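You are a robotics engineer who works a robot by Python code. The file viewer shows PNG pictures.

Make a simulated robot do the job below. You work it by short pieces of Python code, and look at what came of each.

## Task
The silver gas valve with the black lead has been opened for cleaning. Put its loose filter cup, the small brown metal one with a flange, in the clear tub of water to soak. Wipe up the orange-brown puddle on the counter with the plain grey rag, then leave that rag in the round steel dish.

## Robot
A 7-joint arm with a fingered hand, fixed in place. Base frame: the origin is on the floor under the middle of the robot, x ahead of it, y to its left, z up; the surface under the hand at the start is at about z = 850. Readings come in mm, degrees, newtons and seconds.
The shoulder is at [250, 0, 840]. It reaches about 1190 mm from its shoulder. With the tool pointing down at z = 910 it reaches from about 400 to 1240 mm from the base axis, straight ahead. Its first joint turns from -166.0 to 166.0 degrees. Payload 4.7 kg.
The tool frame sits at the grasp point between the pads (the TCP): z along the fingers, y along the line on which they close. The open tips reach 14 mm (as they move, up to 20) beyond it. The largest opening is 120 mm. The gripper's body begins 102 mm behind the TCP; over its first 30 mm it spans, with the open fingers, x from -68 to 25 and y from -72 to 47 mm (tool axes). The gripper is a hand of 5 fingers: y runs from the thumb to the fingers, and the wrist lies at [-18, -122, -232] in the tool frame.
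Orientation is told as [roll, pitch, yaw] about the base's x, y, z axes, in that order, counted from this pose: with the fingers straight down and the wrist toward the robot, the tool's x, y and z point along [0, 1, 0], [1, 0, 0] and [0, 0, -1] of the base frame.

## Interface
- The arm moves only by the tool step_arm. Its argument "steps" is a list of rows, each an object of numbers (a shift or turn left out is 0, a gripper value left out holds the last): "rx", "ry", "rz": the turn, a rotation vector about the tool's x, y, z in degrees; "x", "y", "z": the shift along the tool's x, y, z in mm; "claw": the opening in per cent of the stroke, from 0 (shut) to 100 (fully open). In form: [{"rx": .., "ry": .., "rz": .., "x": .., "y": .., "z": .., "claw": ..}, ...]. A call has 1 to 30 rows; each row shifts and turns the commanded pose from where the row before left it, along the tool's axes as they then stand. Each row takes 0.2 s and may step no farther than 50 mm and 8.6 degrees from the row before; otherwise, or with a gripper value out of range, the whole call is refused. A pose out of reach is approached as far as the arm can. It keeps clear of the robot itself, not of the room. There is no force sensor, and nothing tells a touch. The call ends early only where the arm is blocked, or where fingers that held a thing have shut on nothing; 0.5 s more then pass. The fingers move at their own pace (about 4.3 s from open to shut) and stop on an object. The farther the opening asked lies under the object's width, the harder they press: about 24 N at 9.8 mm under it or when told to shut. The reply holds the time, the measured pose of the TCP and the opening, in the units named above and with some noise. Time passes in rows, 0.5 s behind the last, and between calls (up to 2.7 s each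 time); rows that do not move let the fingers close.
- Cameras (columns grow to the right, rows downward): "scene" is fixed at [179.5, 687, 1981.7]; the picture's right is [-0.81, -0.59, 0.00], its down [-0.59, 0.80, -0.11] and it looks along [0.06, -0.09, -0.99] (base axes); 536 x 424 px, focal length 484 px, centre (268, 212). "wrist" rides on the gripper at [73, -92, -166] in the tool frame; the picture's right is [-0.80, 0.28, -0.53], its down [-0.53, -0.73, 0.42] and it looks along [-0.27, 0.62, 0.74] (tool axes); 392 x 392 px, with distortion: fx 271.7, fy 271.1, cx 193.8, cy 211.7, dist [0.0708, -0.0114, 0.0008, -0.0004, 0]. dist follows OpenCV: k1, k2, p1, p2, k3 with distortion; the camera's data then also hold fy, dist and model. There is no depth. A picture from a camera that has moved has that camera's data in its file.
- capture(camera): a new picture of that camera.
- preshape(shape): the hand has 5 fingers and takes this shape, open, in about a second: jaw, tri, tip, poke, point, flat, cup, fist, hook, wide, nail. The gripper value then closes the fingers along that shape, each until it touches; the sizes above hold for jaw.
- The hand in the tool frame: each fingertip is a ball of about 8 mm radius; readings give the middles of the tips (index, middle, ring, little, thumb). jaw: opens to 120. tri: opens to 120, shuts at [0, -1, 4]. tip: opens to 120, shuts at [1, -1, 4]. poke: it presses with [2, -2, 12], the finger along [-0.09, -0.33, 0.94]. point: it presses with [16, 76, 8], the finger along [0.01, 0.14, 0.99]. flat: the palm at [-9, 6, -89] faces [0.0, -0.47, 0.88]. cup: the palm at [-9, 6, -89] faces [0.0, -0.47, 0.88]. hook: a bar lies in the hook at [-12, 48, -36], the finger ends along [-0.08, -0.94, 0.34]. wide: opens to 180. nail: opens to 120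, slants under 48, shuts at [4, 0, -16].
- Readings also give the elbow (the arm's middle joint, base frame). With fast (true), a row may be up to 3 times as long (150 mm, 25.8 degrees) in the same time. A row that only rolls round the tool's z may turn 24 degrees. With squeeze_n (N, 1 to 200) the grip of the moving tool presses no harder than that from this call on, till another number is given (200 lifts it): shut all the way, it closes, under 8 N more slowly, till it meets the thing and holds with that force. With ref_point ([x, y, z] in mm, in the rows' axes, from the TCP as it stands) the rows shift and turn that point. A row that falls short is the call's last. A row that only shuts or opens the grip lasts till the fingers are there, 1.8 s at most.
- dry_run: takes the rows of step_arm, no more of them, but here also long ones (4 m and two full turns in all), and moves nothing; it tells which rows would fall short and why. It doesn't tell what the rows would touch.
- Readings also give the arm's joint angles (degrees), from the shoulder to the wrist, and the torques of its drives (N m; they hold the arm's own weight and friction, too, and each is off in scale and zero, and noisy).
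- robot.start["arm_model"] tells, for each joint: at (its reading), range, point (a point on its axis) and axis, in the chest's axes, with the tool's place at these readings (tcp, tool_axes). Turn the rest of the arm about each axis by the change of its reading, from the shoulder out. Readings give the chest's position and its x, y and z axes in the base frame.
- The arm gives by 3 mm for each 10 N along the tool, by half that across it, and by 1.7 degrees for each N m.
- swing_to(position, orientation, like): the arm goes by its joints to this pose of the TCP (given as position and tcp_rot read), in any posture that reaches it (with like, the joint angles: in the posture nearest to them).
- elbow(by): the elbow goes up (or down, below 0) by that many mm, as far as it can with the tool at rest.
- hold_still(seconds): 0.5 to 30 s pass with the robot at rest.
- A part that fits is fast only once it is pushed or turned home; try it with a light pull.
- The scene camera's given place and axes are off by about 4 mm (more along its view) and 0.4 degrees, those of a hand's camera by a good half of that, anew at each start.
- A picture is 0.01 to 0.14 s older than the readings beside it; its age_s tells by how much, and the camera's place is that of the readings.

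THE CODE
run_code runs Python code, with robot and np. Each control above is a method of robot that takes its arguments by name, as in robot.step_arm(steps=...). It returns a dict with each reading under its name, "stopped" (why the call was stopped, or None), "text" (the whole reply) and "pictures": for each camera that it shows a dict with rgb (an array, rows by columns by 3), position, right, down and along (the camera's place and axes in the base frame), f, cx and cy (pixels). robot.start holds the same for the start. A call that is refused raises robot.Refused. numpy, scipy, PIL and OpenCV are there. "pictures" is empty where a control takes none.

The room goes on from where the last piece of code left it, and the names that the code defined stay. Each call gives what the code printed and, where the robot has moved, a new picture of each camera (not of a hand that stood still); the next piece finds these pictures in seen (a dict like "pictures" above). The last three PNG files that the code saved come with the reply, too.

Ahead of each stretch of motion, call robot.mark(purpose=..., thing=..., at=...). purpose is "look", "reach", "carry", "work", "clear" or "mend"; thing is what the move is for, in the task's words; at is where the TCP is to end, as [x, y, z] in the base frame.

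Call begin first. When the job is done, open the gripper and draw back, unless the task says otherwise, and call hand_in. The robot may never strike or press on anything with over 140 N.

Request:
begin()

```text
The code runs in /workdir/runs/start0.
time: 0.0
position: [353.7, 456.9, 1229.7]
tcp_rot: [0.0, -0.1, 0.0]
grip_width: 119.6
shape: jaw
fingertips: [[7.0, 67.8, 4.0], [-12.4, 68.0, 5.3], [-32.6, 68.7, 0.4], [-50.6, 66.5, -21.8], [-0.2, -69.0, 2.6]]
joint angles: [-92.4, -1.3, -1.3, 80.5, -37.8, 101.1, 84.5]
joint torques: [-0.73, -16.54, -19.65, -10.06, -1.9, -0.14, 0.13]
elbow: [248.0, 24.7, 1327.3]
chest position: [250.2, 1.1, 840.0]
chest axes: [[1.0, 0.0004, -0.0001], [-0.0004, 1.0, -0.0001], [0.0001, 0.0001, 1.0]]
at 0 s; pictures: scene, wrist
```

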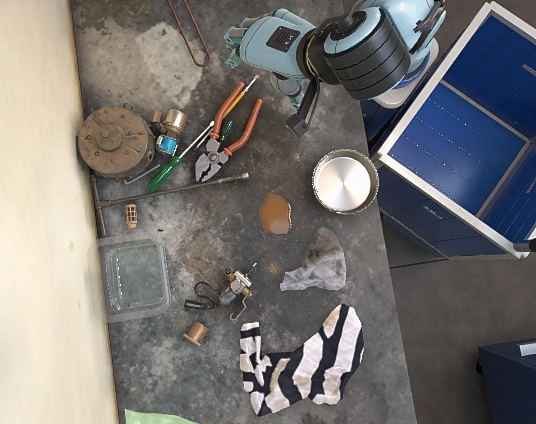

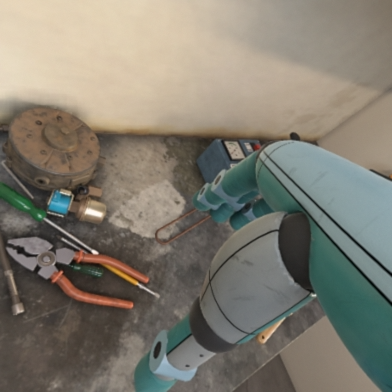

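```python
import numpy as np, cv2
from PIL import Image
st=robot.start
print(st.keys())
print(st['arm_model'])
for k,p in st['pictures'].items():
    print(k,{a:b for a,b in p.items() if a!='rgb'})
sc=st['pictures']['scene']
Image.fromarray(sc['rgb']).resize((536*3,424*3),Image.LANCZOS).save('s.png')
Image.fromarray(sc['rgb'][170:370,80:290]).resize((210*6,200*6),Image.BICUBIC).save('s2.png')
Image.fromarray(sc['rgb'][130:330,230:400]).resize((170*6,200*6),Image.BICUBIC).save('s3.png')
```

```text
dict_keys(['stopped', 'text', 'time', 'position', 'tcp_rot', 'grip_width', 'shape', 'fingertips', 'joint angles', 'joint torques', 'elbow', 'chest position', 'chest axes', 'pictures', 'arm_model'])
{'at': [-92.43, -1.33, -1.25, 80.48, -37.79, 101.08, 84.54], 'range': [[-164.0, 164.0], [-84.0, 118.0], [-26.0, 95.0], [2.0, 147.0], [-164.0, 164.0], [-115.0, 115.0], [-172.0, 172.0]], 'point': [[-0.1, -0.1, -159.9], [-0.1, -0.1, 0.1], [0.2, -5.8, 243.8], [-1.2, 25.7, 489.3], [-6.6, 151.9, 559.9], [-18.7, 439.2, 621.6], [23.4, 439.2, 565.7]], 'axis': [[0.0001, 0.0001, -1.0], [-0.9991, -0.0424, -0.0001], [-0.9991, -0.0424, -0.0001], [-0.9991, -0.0424, -0.0001], [-0.0414, 0.9769, 0.2097], [-0.795, 0.0949, -0.5992], [0.6019, 0.0003, -0.7986]], 'slides': [False, False, False, False, False, False, False], 'tcp': [103.7, 457.1, 389.3], 'tool_axes': [[-0.0004, 1.0, 0.0001], [1.0, 0.0004, 0.0001], [0.0001, 0.0001, -1.0]]}
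scene {'position': array([ 179.5,  687. , 1981.7]), 'right': array([-0.8061, -0.5918,  0.    ]), 'down': array([-0.5883,  0.8013, -0.1092]), 'along': array([ 0.0646, -0.088 , -0.994 ]), 'f': 484.3, 'cx': 268.0, 'cy': 212.0, 'age_s': 0.098}
wrist {'position': array([ 263.4,  530.3, 1396.1]), 'right': array([ 0.2811, -0.8028,  0.5257]), 'down': array([-0.7321, -0.5336, -0.4234]), 'along': array([ 0.6205, -0.2659, -0.7378]), 'f': 271.7, 'cx': 193.8, 'cy': 211.7, 'fy': 271.1, 'dist': array([ 0.0708, -0.0114,  0.0008, -0.0004,  0.    ]), 'model': 'radial', 'age_s': 0.04}
at 0 s; pictures: s.png, s2.png, s3.png
```

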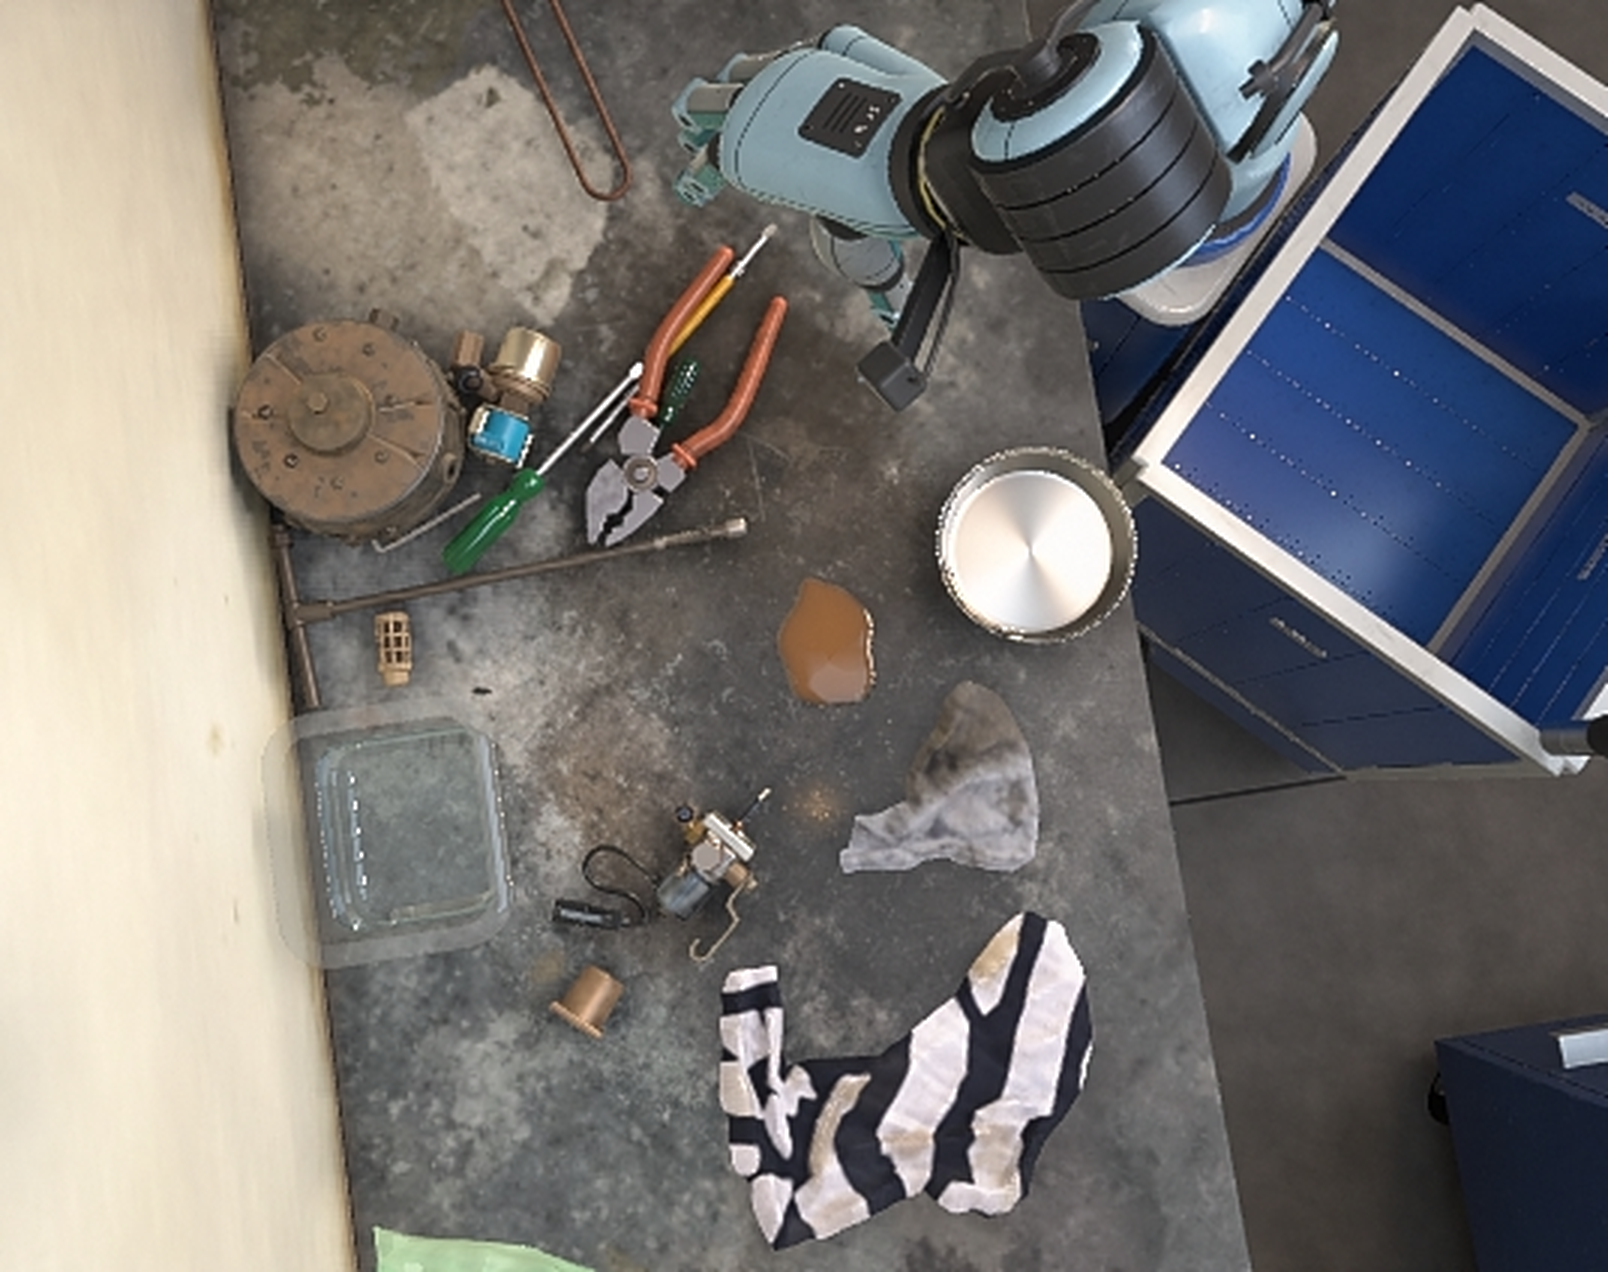

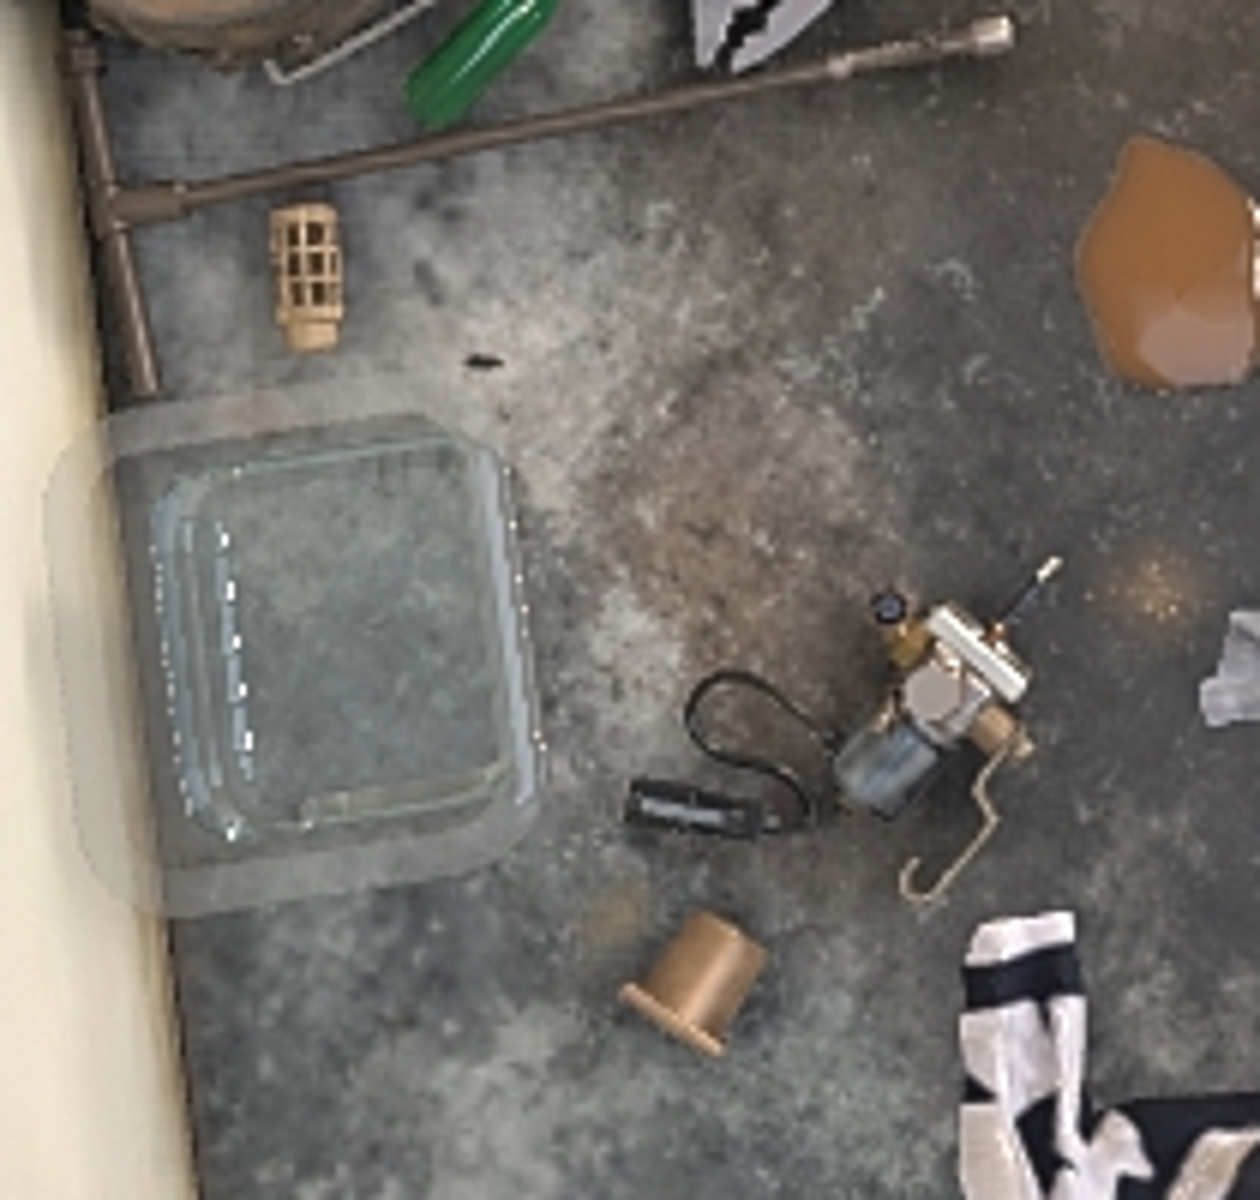

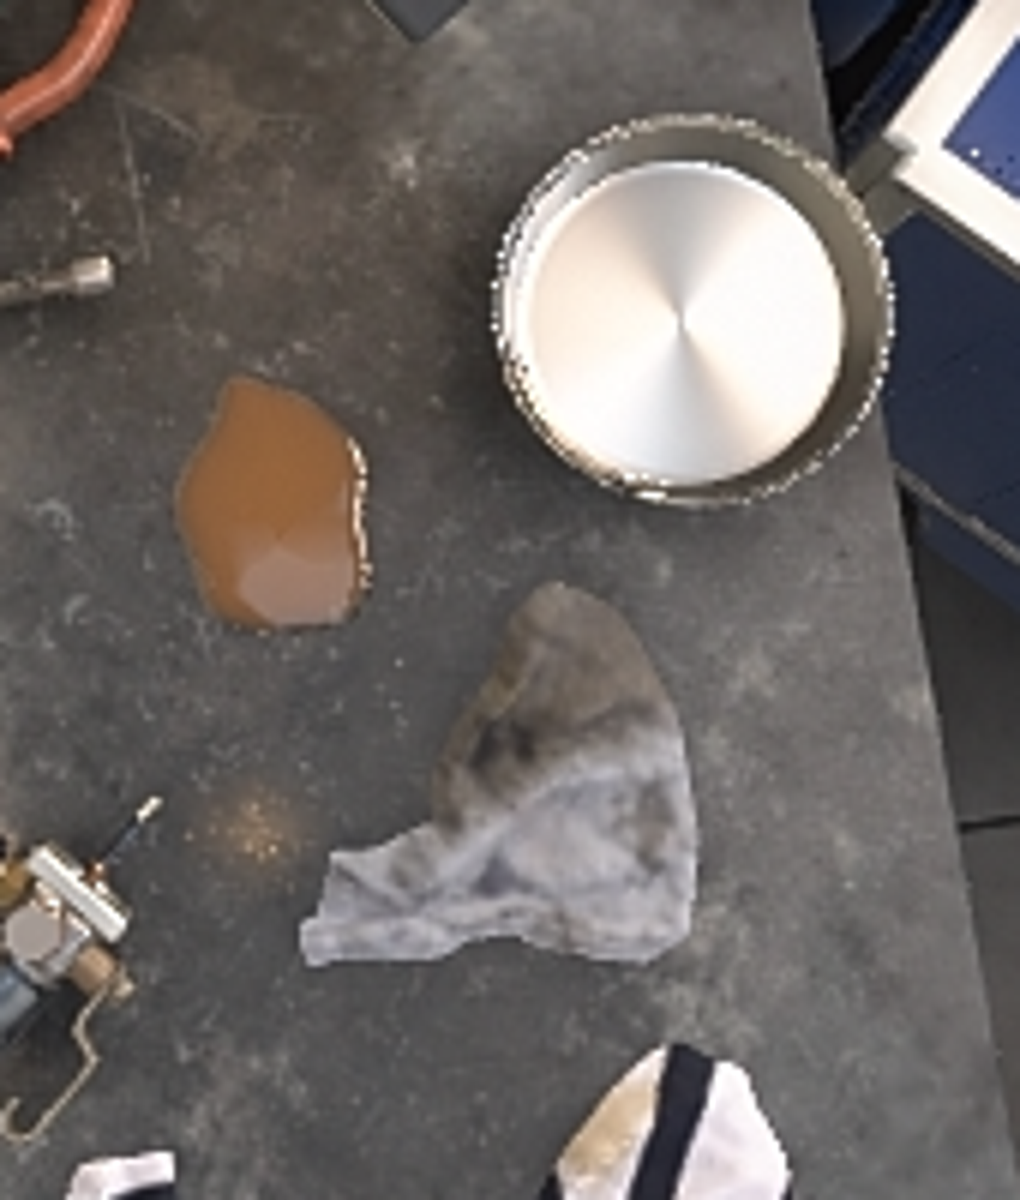

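```python
from scipy.spatial.transform import Rotation as Rot
def ray(p,u,v):
    if 'dist' in p:
        K=np.array([[p['f'],0,p['cx']],[0,p['fy'],p['cy']],[0,0,1]])
        x,y=cv2.undistortPoints(np.array([[[u,v]]],float),K,np.array(p['dist']))[0,0]
    else:
        x,y=(u-p['cx'])/p['f'],(v-p['cy'])/p['f']
    d=np.array(p['along'])+x*np.array(p['right'])+y*np.array(p['down'])
    return np.array(p['position'],float),d/np.linalg.norm(d)
def hit(p,u,v,z=850):
    o,d=ray(p,u,v); return o+d*(z-o[2])/d[2]
def proj(p,P):
    P=np.atleast_2d(P)-p['position']
    x=P@p['right'];y=P@p['down'];z=P@p['along']
    x=x/z;y=y/z
    if 'dist' in p:
        k1,k2,p1,p2,k3=p['dist'];r2=x*x+y*y;g=1+k1*r2+k2*r2*r2+k3*r2**3
        x,y=x*g+2*p1*x*y+p2*(r2+2*x*x),y*g+p1*(r2+2*y*y)+2*p2*x*y
        bad=(r2>2.5)|(z<0); x=np.where(bad,-9,x)
    return np.stack([x*p['f']+p['cx'],y*p.get('fy',p['f'])+p['cy']],-1)
def tri(obs):
    A=np.zeros((3,3));b=np.zeros(3);rs=[ray(*o) for o in obs]
    for o,d in rs:
        M=np.eye(3)-np.outer(d,d);A+=M;b+=M@o
    P=np.linalg.solve(A,b)
    return P.round(1),[round(float(np.linalg.norm(np.cross(P-o,d))),1) for o,d in rs]
def ortho(p,x0,x1,y0,y1,z=850,s=2,grid=50):
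    # picture: right=+x, up=+y
    xs=np.arange(x0,x1,1/s);ys=np.arange(y1,y0,-1/s)
    X,Y=np.meshgrid(xs,ys);P=np.stack([X.ravel(),Y.ravel(),np.full(X.size,z)],1)
    uv=proj(p,P).reshape(X.shape+(2,)).astype(np.float32)
    im=cv2.remap(np.ascontiguousarray(p['rgb']),uv[...,0],uv[...,1],cv2.INTER_CUBIC)
    if grid:
        ov=im.copy()
        for x in range(int(np.ceil(x0/grid)*grid),int(x1),grid):
            c=int((x-x0)*s);cv2.line(ov,(c,0),(c,im.shape[0]),(255,255,0),1)
        for y in range(int(np.ceil(y0/grid)*grid),int(y1),grid):
            r=int((y1-y)*s);cv2.line(ov,(0,r),(im.shape[1],r),(255,255,0),1)
        im=cv2.addWeighted(im,.75,ov,.25,0)
        for x in range(int(np.ceil(x0/grid)*grid),int(x1),grid):
            cv2.putText(im,str(x),(int((x-x0)*s)+2,12),0,.4,(255,255,0),1)
        for y in range(int(np.ceil(y0/grid)*grid),int(y1),grid):
            cv2.putText(im,str(y),(2,int((y1-y)*s)-2),0,.4,(255,255,0),1)
    return im
def save(im,n,k=1):
    i=Image.fromarray(im)
    if k!=1:i=i.resize((int(i.width*k),int(i.height*k)),Image.BICUBIC)
    i.save(n)
wr=st['pictures']['wrist']
save(ortho(sc,-250,850,150,1250,s=1.2),'o.png')
save(wr['rgb'],'w.png',3)
save(ortho(wr,100,800,200,900,s=1.6),'ow.png')
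for n,(u,v,z) in dict(cup=(196,333,868),tub=(135,277,850),pud=(275.5,214,850),rag=(323,265,850),dish=(343.5,183.5,850)).items(): print(n,hit(sc,u,v,z))
```

```text
cup [220.34709472 905.29747078 868.        ]
tub [411.76881266 891.27800761 850.        ]
pud [236.0445832  580.19085234 850.        ]
rag [ 76.75671001 611.04294978 850.        ]
dish [149.19348089 426.39787135 850.        ]
at 0 s; pictures: o.png, w.png, ow.png
```

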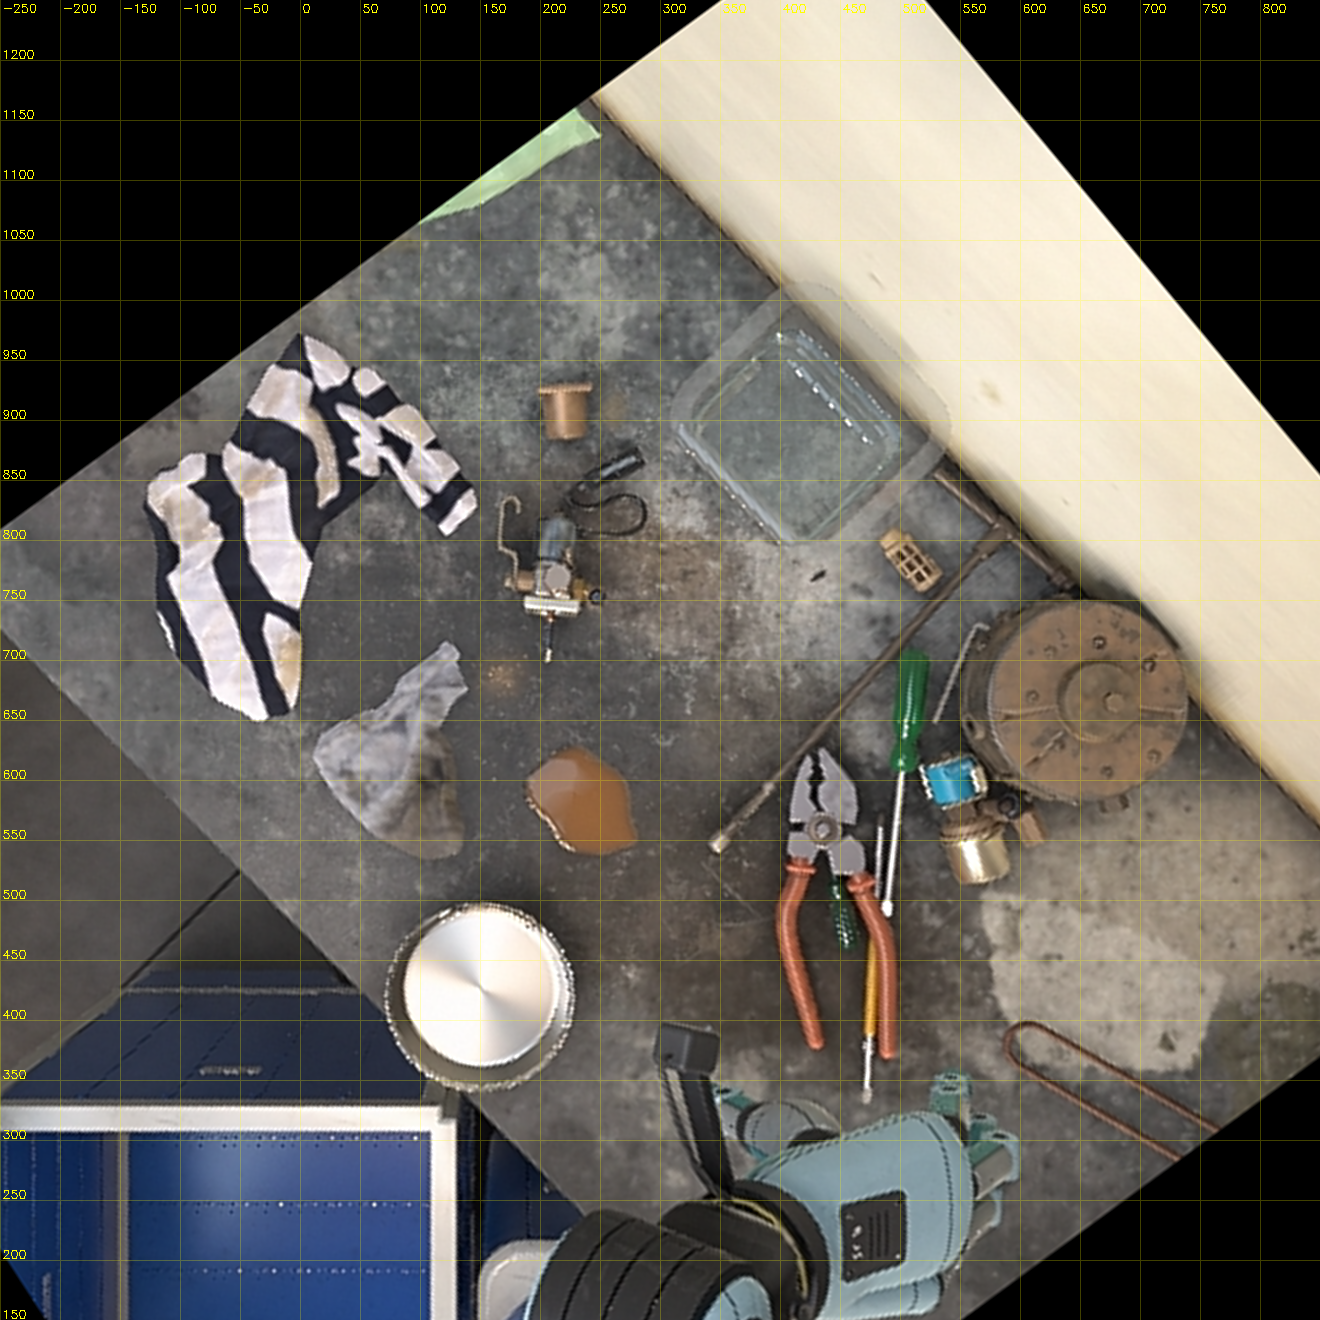

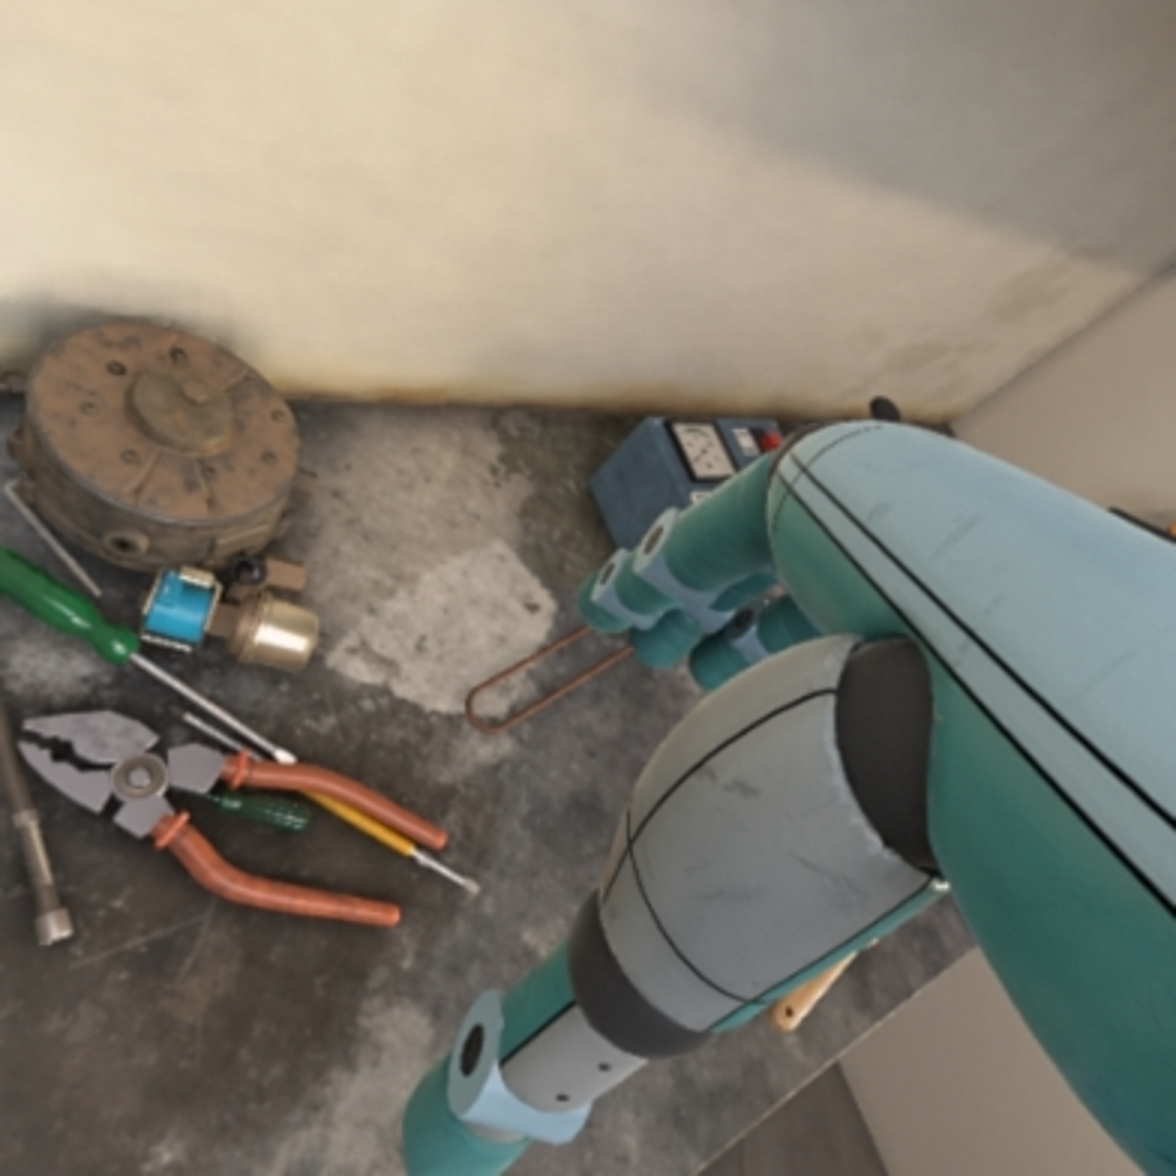

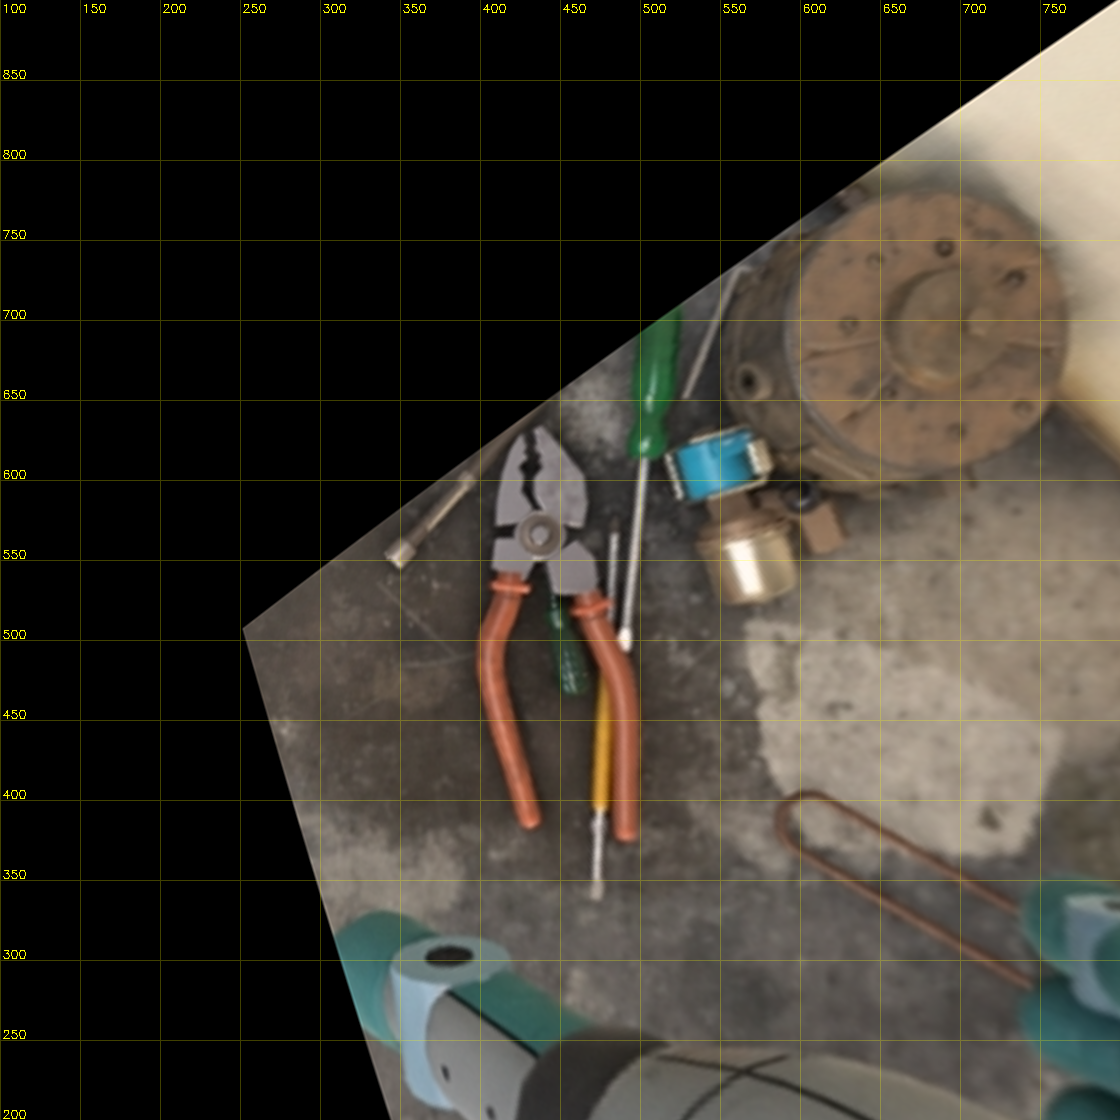

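```python
R0=np.array([[0,1,0],[1,0,0],[0,0,-1.]]).T
def RR(rpy): return Rot.from_euler('xyz',rpy,degrees=True).as_matrix()@R0
def rpy(R): return Rot.from_matrix(R@R0.T).as_euler('xyz',degrees=True)
cmd=dict(p=np.array(st['position'],float),R=RR([0,0,0]),c=100.)
def avg(cam,n=6):
    ps=[robot.capture(camera=cam)['pictures'][cam] for _ in range(n)]
    p=dict(ps[-1]);p['rgb']=np.mean([q['rgb'] for q in ps],0).round().astype(np.uint8)
    for k in('position','right','down','along'):p[k]=np.mean([q[k] for q in ps],0)
    return p
def to_rows(poses,start=None):
    s=start or cmd;p,R=s['p'].copy(),s['R'].copy();rows=[]
    for q,Q,c in poses:
        d=R.T@(q-p);r=Rot.from_matrix(R.T@Q).as_rotvec(degrees=True)
        row=dict(x=float(d[0]),y=float(d[1]),z=float(d[2]),rx=float(r[0]),ry=float(r[1]),rz=float(r[2]))
        if c is not None: row['claw']=float(c)
        rows.append(row);p,R=np.array(q,float),Q
    return rows
def dry(wps,start=None):
    r=robot.dry_run(steps=to_rows([(np.array(p,float),RR(o),None) for p,o in wps],start));print(r['text']);return r
for o in ([0,0,0],[0,0,15],[10,0,0],[20,0,0]):
    print(o);r=dry([([220,900,980],o),([220,902,868],o),([220,902,1000],o),([405,878,1000],[0,0,30]),([405,878,900],[0,0,30])])
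print(r.keys())
sc0=avg('scene',4)
save(ortho(sc0,150,330,800,980,z=868,s=6,grid=20),'o.png')
save(ortho(sc0,280,560,760,1040,z=850,s=4,grid=20),'o2.png')
```

```text
[0, 0, 0]
would fall short: row 1, 2, 3, 4 (row 1: the arm is stretched; short by 71.0 mm and 0.0 degrees; another posture of the arm reaches the last pose)
fingertips at the last pose, as now bent (base frame): [[460.0, 918.0, 895.0], [470.0, 901.0, 894.0], [481.0, 884.0, 899.0], [489.0, 868.0, 921.0], [345.0, 844.0, 896.0]]
[0, 0, 15]
would fall short: row 1, 3, 4 (row 1: the arm is stretched; short by 25.0 mm and 1.0 degrees; another posture of the arm reaches the last pose)
fingertips at the last pose, as now bent (base frame): [[460.0, 918.0, 895.0], [470.0, 901.0, 894.0], [481.0, 884.0, 899.0], [489.0, 868.0, 921.0], [345.0, 844.0, 896.0]]
[10, 0, 0]
would fall short: row 1, 3 (row 1: the arm is stretched; short by 8.0 mm and 0.0 degrees; another posture of the arm reaches the last pose)
fingertips at the last pose, as now bent (base frame): [[460.0, 918.0, 896.0], [470.0, 901.0, 895.0], [481.0, 884.0, 900.0], [489.0, 868.0, 922.0], [345.0, 844.0, 897.0]]
[20, 0, 0]
every row is in reach
fingertips at the last pose, as now bent (base frame): [[460.0, 918.0, 895.0], [470.0, 901.0, 894.0], [481.0, 884.0, 899.0], [489.0, 868.0, 921.0], [345.0, 844.0, 896.0]]
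dict_keys(['stopped', 'text', 'every row is in reach', 'fingertips at the last pose, as now bent (base frame)', 'pictures'])
at 0 s; pictures: scene, wrist, o.png, o2.png
```

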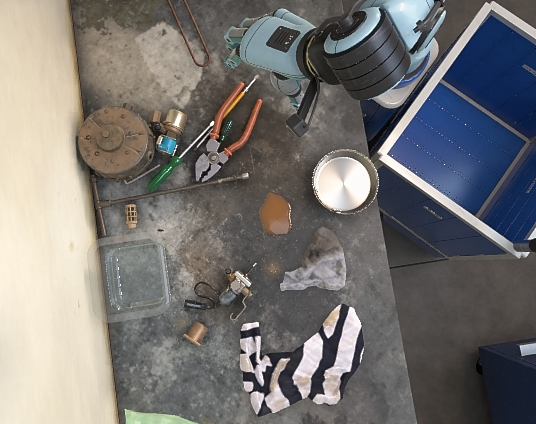

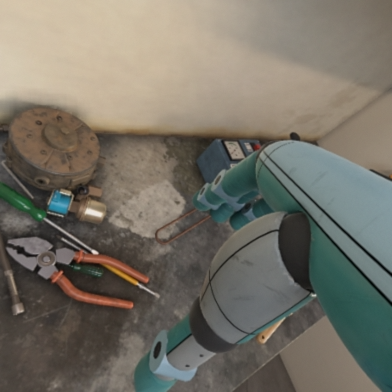

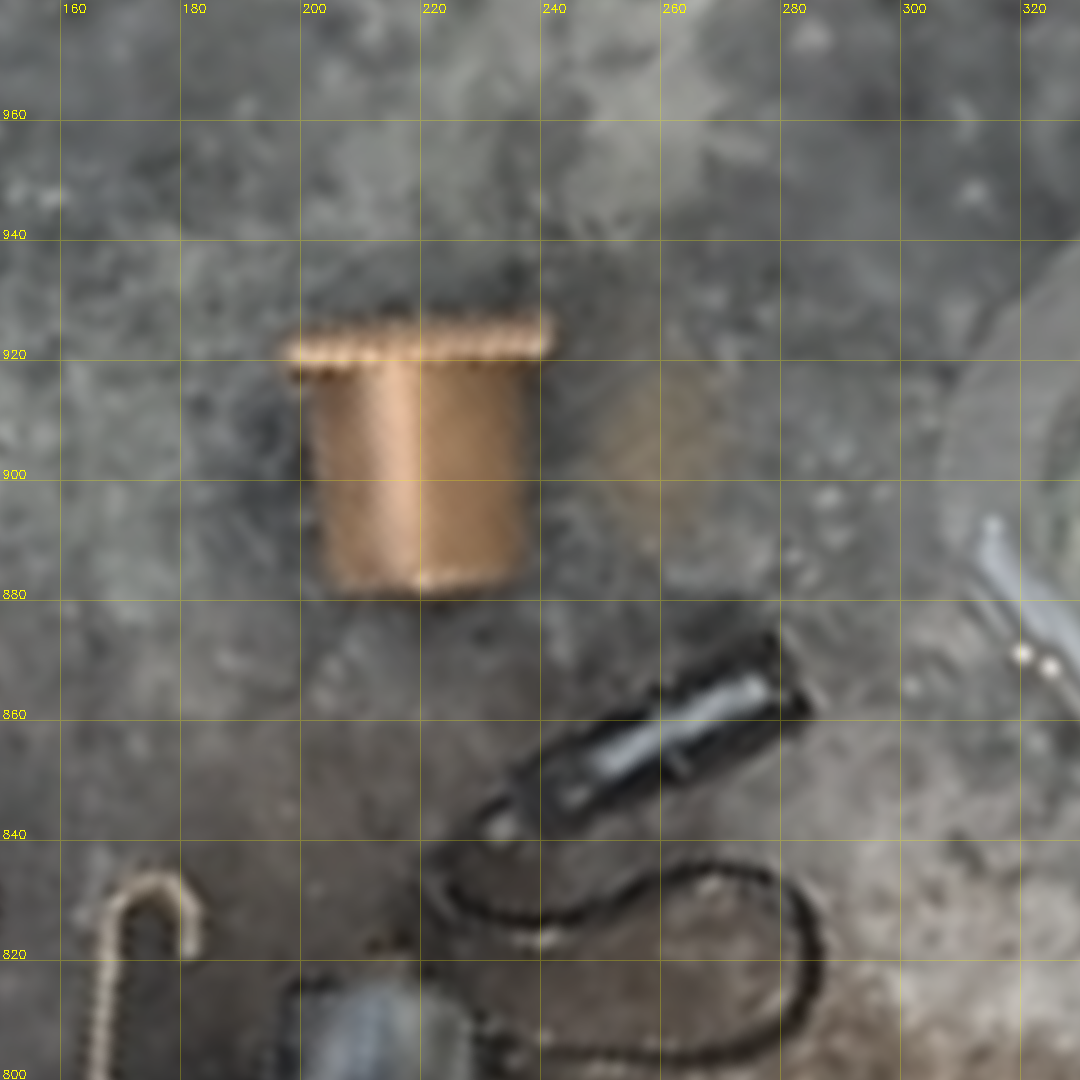

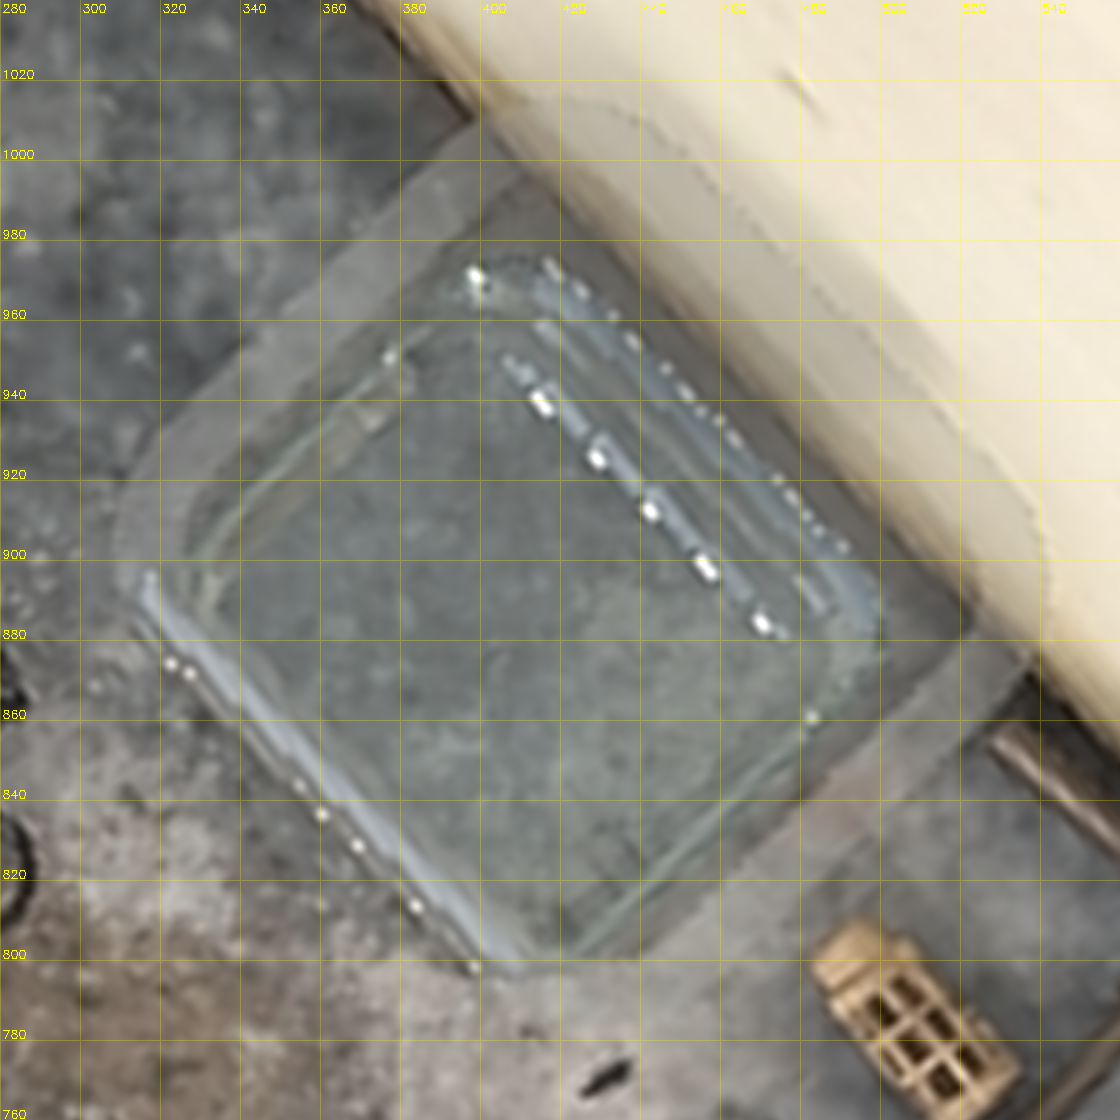

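```python
robot.mark(purpose='reach',thing='filter cup',at=[220,902,870])
r=robot.preshape(shape='tri');print(r['text'])
```

```text
time: 0.9
position: [353.9, 456.7, 1229.8]
tcp_rot: [0.0, -0.1, 0.0]
grip_width: 118.4
shape: tri
fingertips: [[10.6, 68.0, 4.2], [-11.2, 67.6, 4.9], [-29.8, -8.4, -62.7], [-43.1, -11.2, -65.9], [-0.5, -68.8, 1.8]]
joint angles: [-92.4, -1.3, -1.3, 80.5, -37.8, 101.1, 84.6]
joint torques: [-0.09, -16.44, -19.83, -10.18, -1.75, -0.25, 0.14]
elbow: [248.0, 24.7, 1327.3]
chest position: [250.2, 1.0, 840.0]
chest axes: [[1.0, -0.0001, -0.0001], [0.0001, 1.0, -0.0001], [0.0001, 0.0001, 1.0]]
at 1 s; pictures: scene, wrist
```

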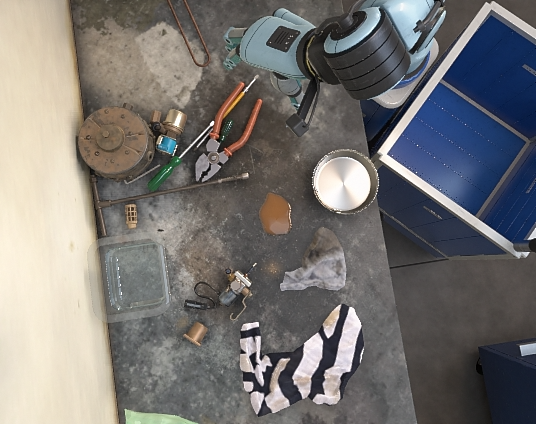

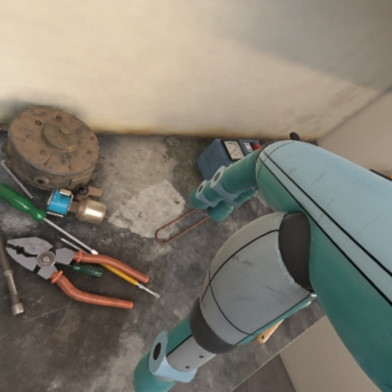

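```python
from scipy.spatial.transform import Slerp
def plan(wps,v=45,w=7.5,acc=14,blend=40,start=None):
    """wps: (pos,rpy,claw or None). corner-blended path, eased at both ends"""
    s=start or cmd
    P=[s['p']]+[np.array(a[0],float) for a in wps]
    Rs=[s['R']]+[RR(a[1]) for a in wps]
    C=[s['c']]
    for a in wps:C.append(C[-1] if len(a)<3 or a[2] is None else a[2])
    V=[a[3] if len(a)>3 else v for a in wps]
    rv=[Rot.from_matrix(R@Rs[0].T).as_rotvec(degrees=True) for R in Rs]
    k=v/w
    X=np.array([np.r_[p,k*r,c,i] for i,(p,r,c) in enumerate(zip(P,rv,C))])
    L=lambda d:np.maximum(np.linalg.norm(d[...,:3],axis=-1),np.linalg.norm(d[...,3:6],axis=-1))
    pts=[X[0]]
    t=np.linspace(0,1,60)[1:,None]
    for i in range(1,len(X)):
        if i<len(X)-1:
            l0,l1=L(X[i]-X[i-1]),L(X[i+1]-X[i]);b=min(blend,l0*.45,l1*.45)
            A=X[i]+(X[i-1]-X[i])*b/l0;B=X[i]+(X[i+1]-X[i])*b/l1
            pts+=list(pts[-1]*(1-t)+A*t);pts+=list(A*(1-t)**2+2*X[i]*t*(1-t)+B*t*t)
        else: pts+=list(pts[-1]*(1-t)+X[i]*t)
    pts=np.array(pts);ds=L(np.diff(pts,axis=0))+1e-9
    vm=np.array([V[min(int(q[7]),len(V)-1)] for q in pts],float);vm[0]=vm[-1]=2
    for i in range(1,len(vm)):vm[i]=min(vm[i],np.sqrt(vm[i-1]**2+2*acc*ds[i-1]))
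    for i in range(len(vm)-2,-1,-1):vm[i]=min(vm[i],np.sqrt(vm[i+1]**2+2*acc*ds[i]))
    T=np.r_[0,np.cumsum(2*ds/(vm[1:]+vm[:-1]))];n=max(1,int(np.ceil(T[-1])))
    out=[];lc=s['c']
    for tt in np.linspace(0,T[-1],n+1)[1:]:
        q=np.array([np.interp(tt,T,pts[:,j]) for j in range(8)])
        seg=min(int(np.ceil(q[7]-1e-6)),len(C)-1);c=C[seg]
        out.append((q[:3],Rot.from_rotvec(q[3:6]/k,degrees=True).as_matrix()@Rs[0],c if c!=lc else None));lc=c
    return out
log=[]
def brief(r):
    print('t',r['time'],'pos',r['position'],'rot',r['tcp_rot'],'grip',r['grip_width'],'stopped',r['stopped']);print(' tips',r['fingertips']);print(' q',r['joint angles'],'tau',r['joint torques'],'elbow',r['elbow'])
def go(wps,check=True,extra={},**kw):
    ps=plan(wps,**kw);rows=to_rows(ps)
    assert len(rows)<=30,len(rows)
    if check:
        d=robot.dry_run(steps=rows)
        if 'every row is in reach' not in d['text']: print(d['text']);return None
    r=robot.step_arm(steps=rows,**extra);log.append(r)
    cmd['p'],cmd['R']=ps[-1][0],ps[-1][1]
    for q in ps:
        if q[2] is not None:cmd['c']=q[2]
    print(len(rows),'rows');brief(r)
    if r['stopped']:
        print(r['text']);cmd['p']=np.array(r['position'],float);cmd['R']=RR(r['tcp_rot'])
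    return r
def grip(c,wait=0,**kw):
    r=robot.step_arm(steps=[dict(claw=c)]+[dict(x=0)]*wait,**kw);cmd['c']=c;log.append(r);brief(r);return r
r=go([([225,845,1010],[16,0,3],52),([220,885,955],[14,0,3],52)],blend=60)
if r:
    w1=avg('wrist',3);s1=avg('scene',2)
    save(w1['rgb'],'w.png',3);save(ortho(w1,150,330,800,980,z=869,s=6,grid=20),'o.png');save(ortho(w1,140,560,660,1040,z=850,s=3,grid=20),'o2.png')
```

```text
15 rows
t 4.4 pos [219.3, 886.1, 953.8] rot [14.1, 0.4, 2.7] grip 62.2 stopped None
 tips [[10.6, 39.3, 4.9], [-10.3, 39.5, 5.3], [-29.8, -9.2, -65.4], [-42.9, -9.4, -72.8], [0.0, -41.4, 4.3]]
 q [-100.4, 46.6, 1.6, 42.6, -38.6, 82.8, 105.2] tau [-0.09, -44.0, -33.42, -10.64, -1.94, -0.28, 0.15] elbow [179.1, 380.7, 1139.0]
at 4 s; pictures: scene, wrist, w.png, o.png, o2.png
```

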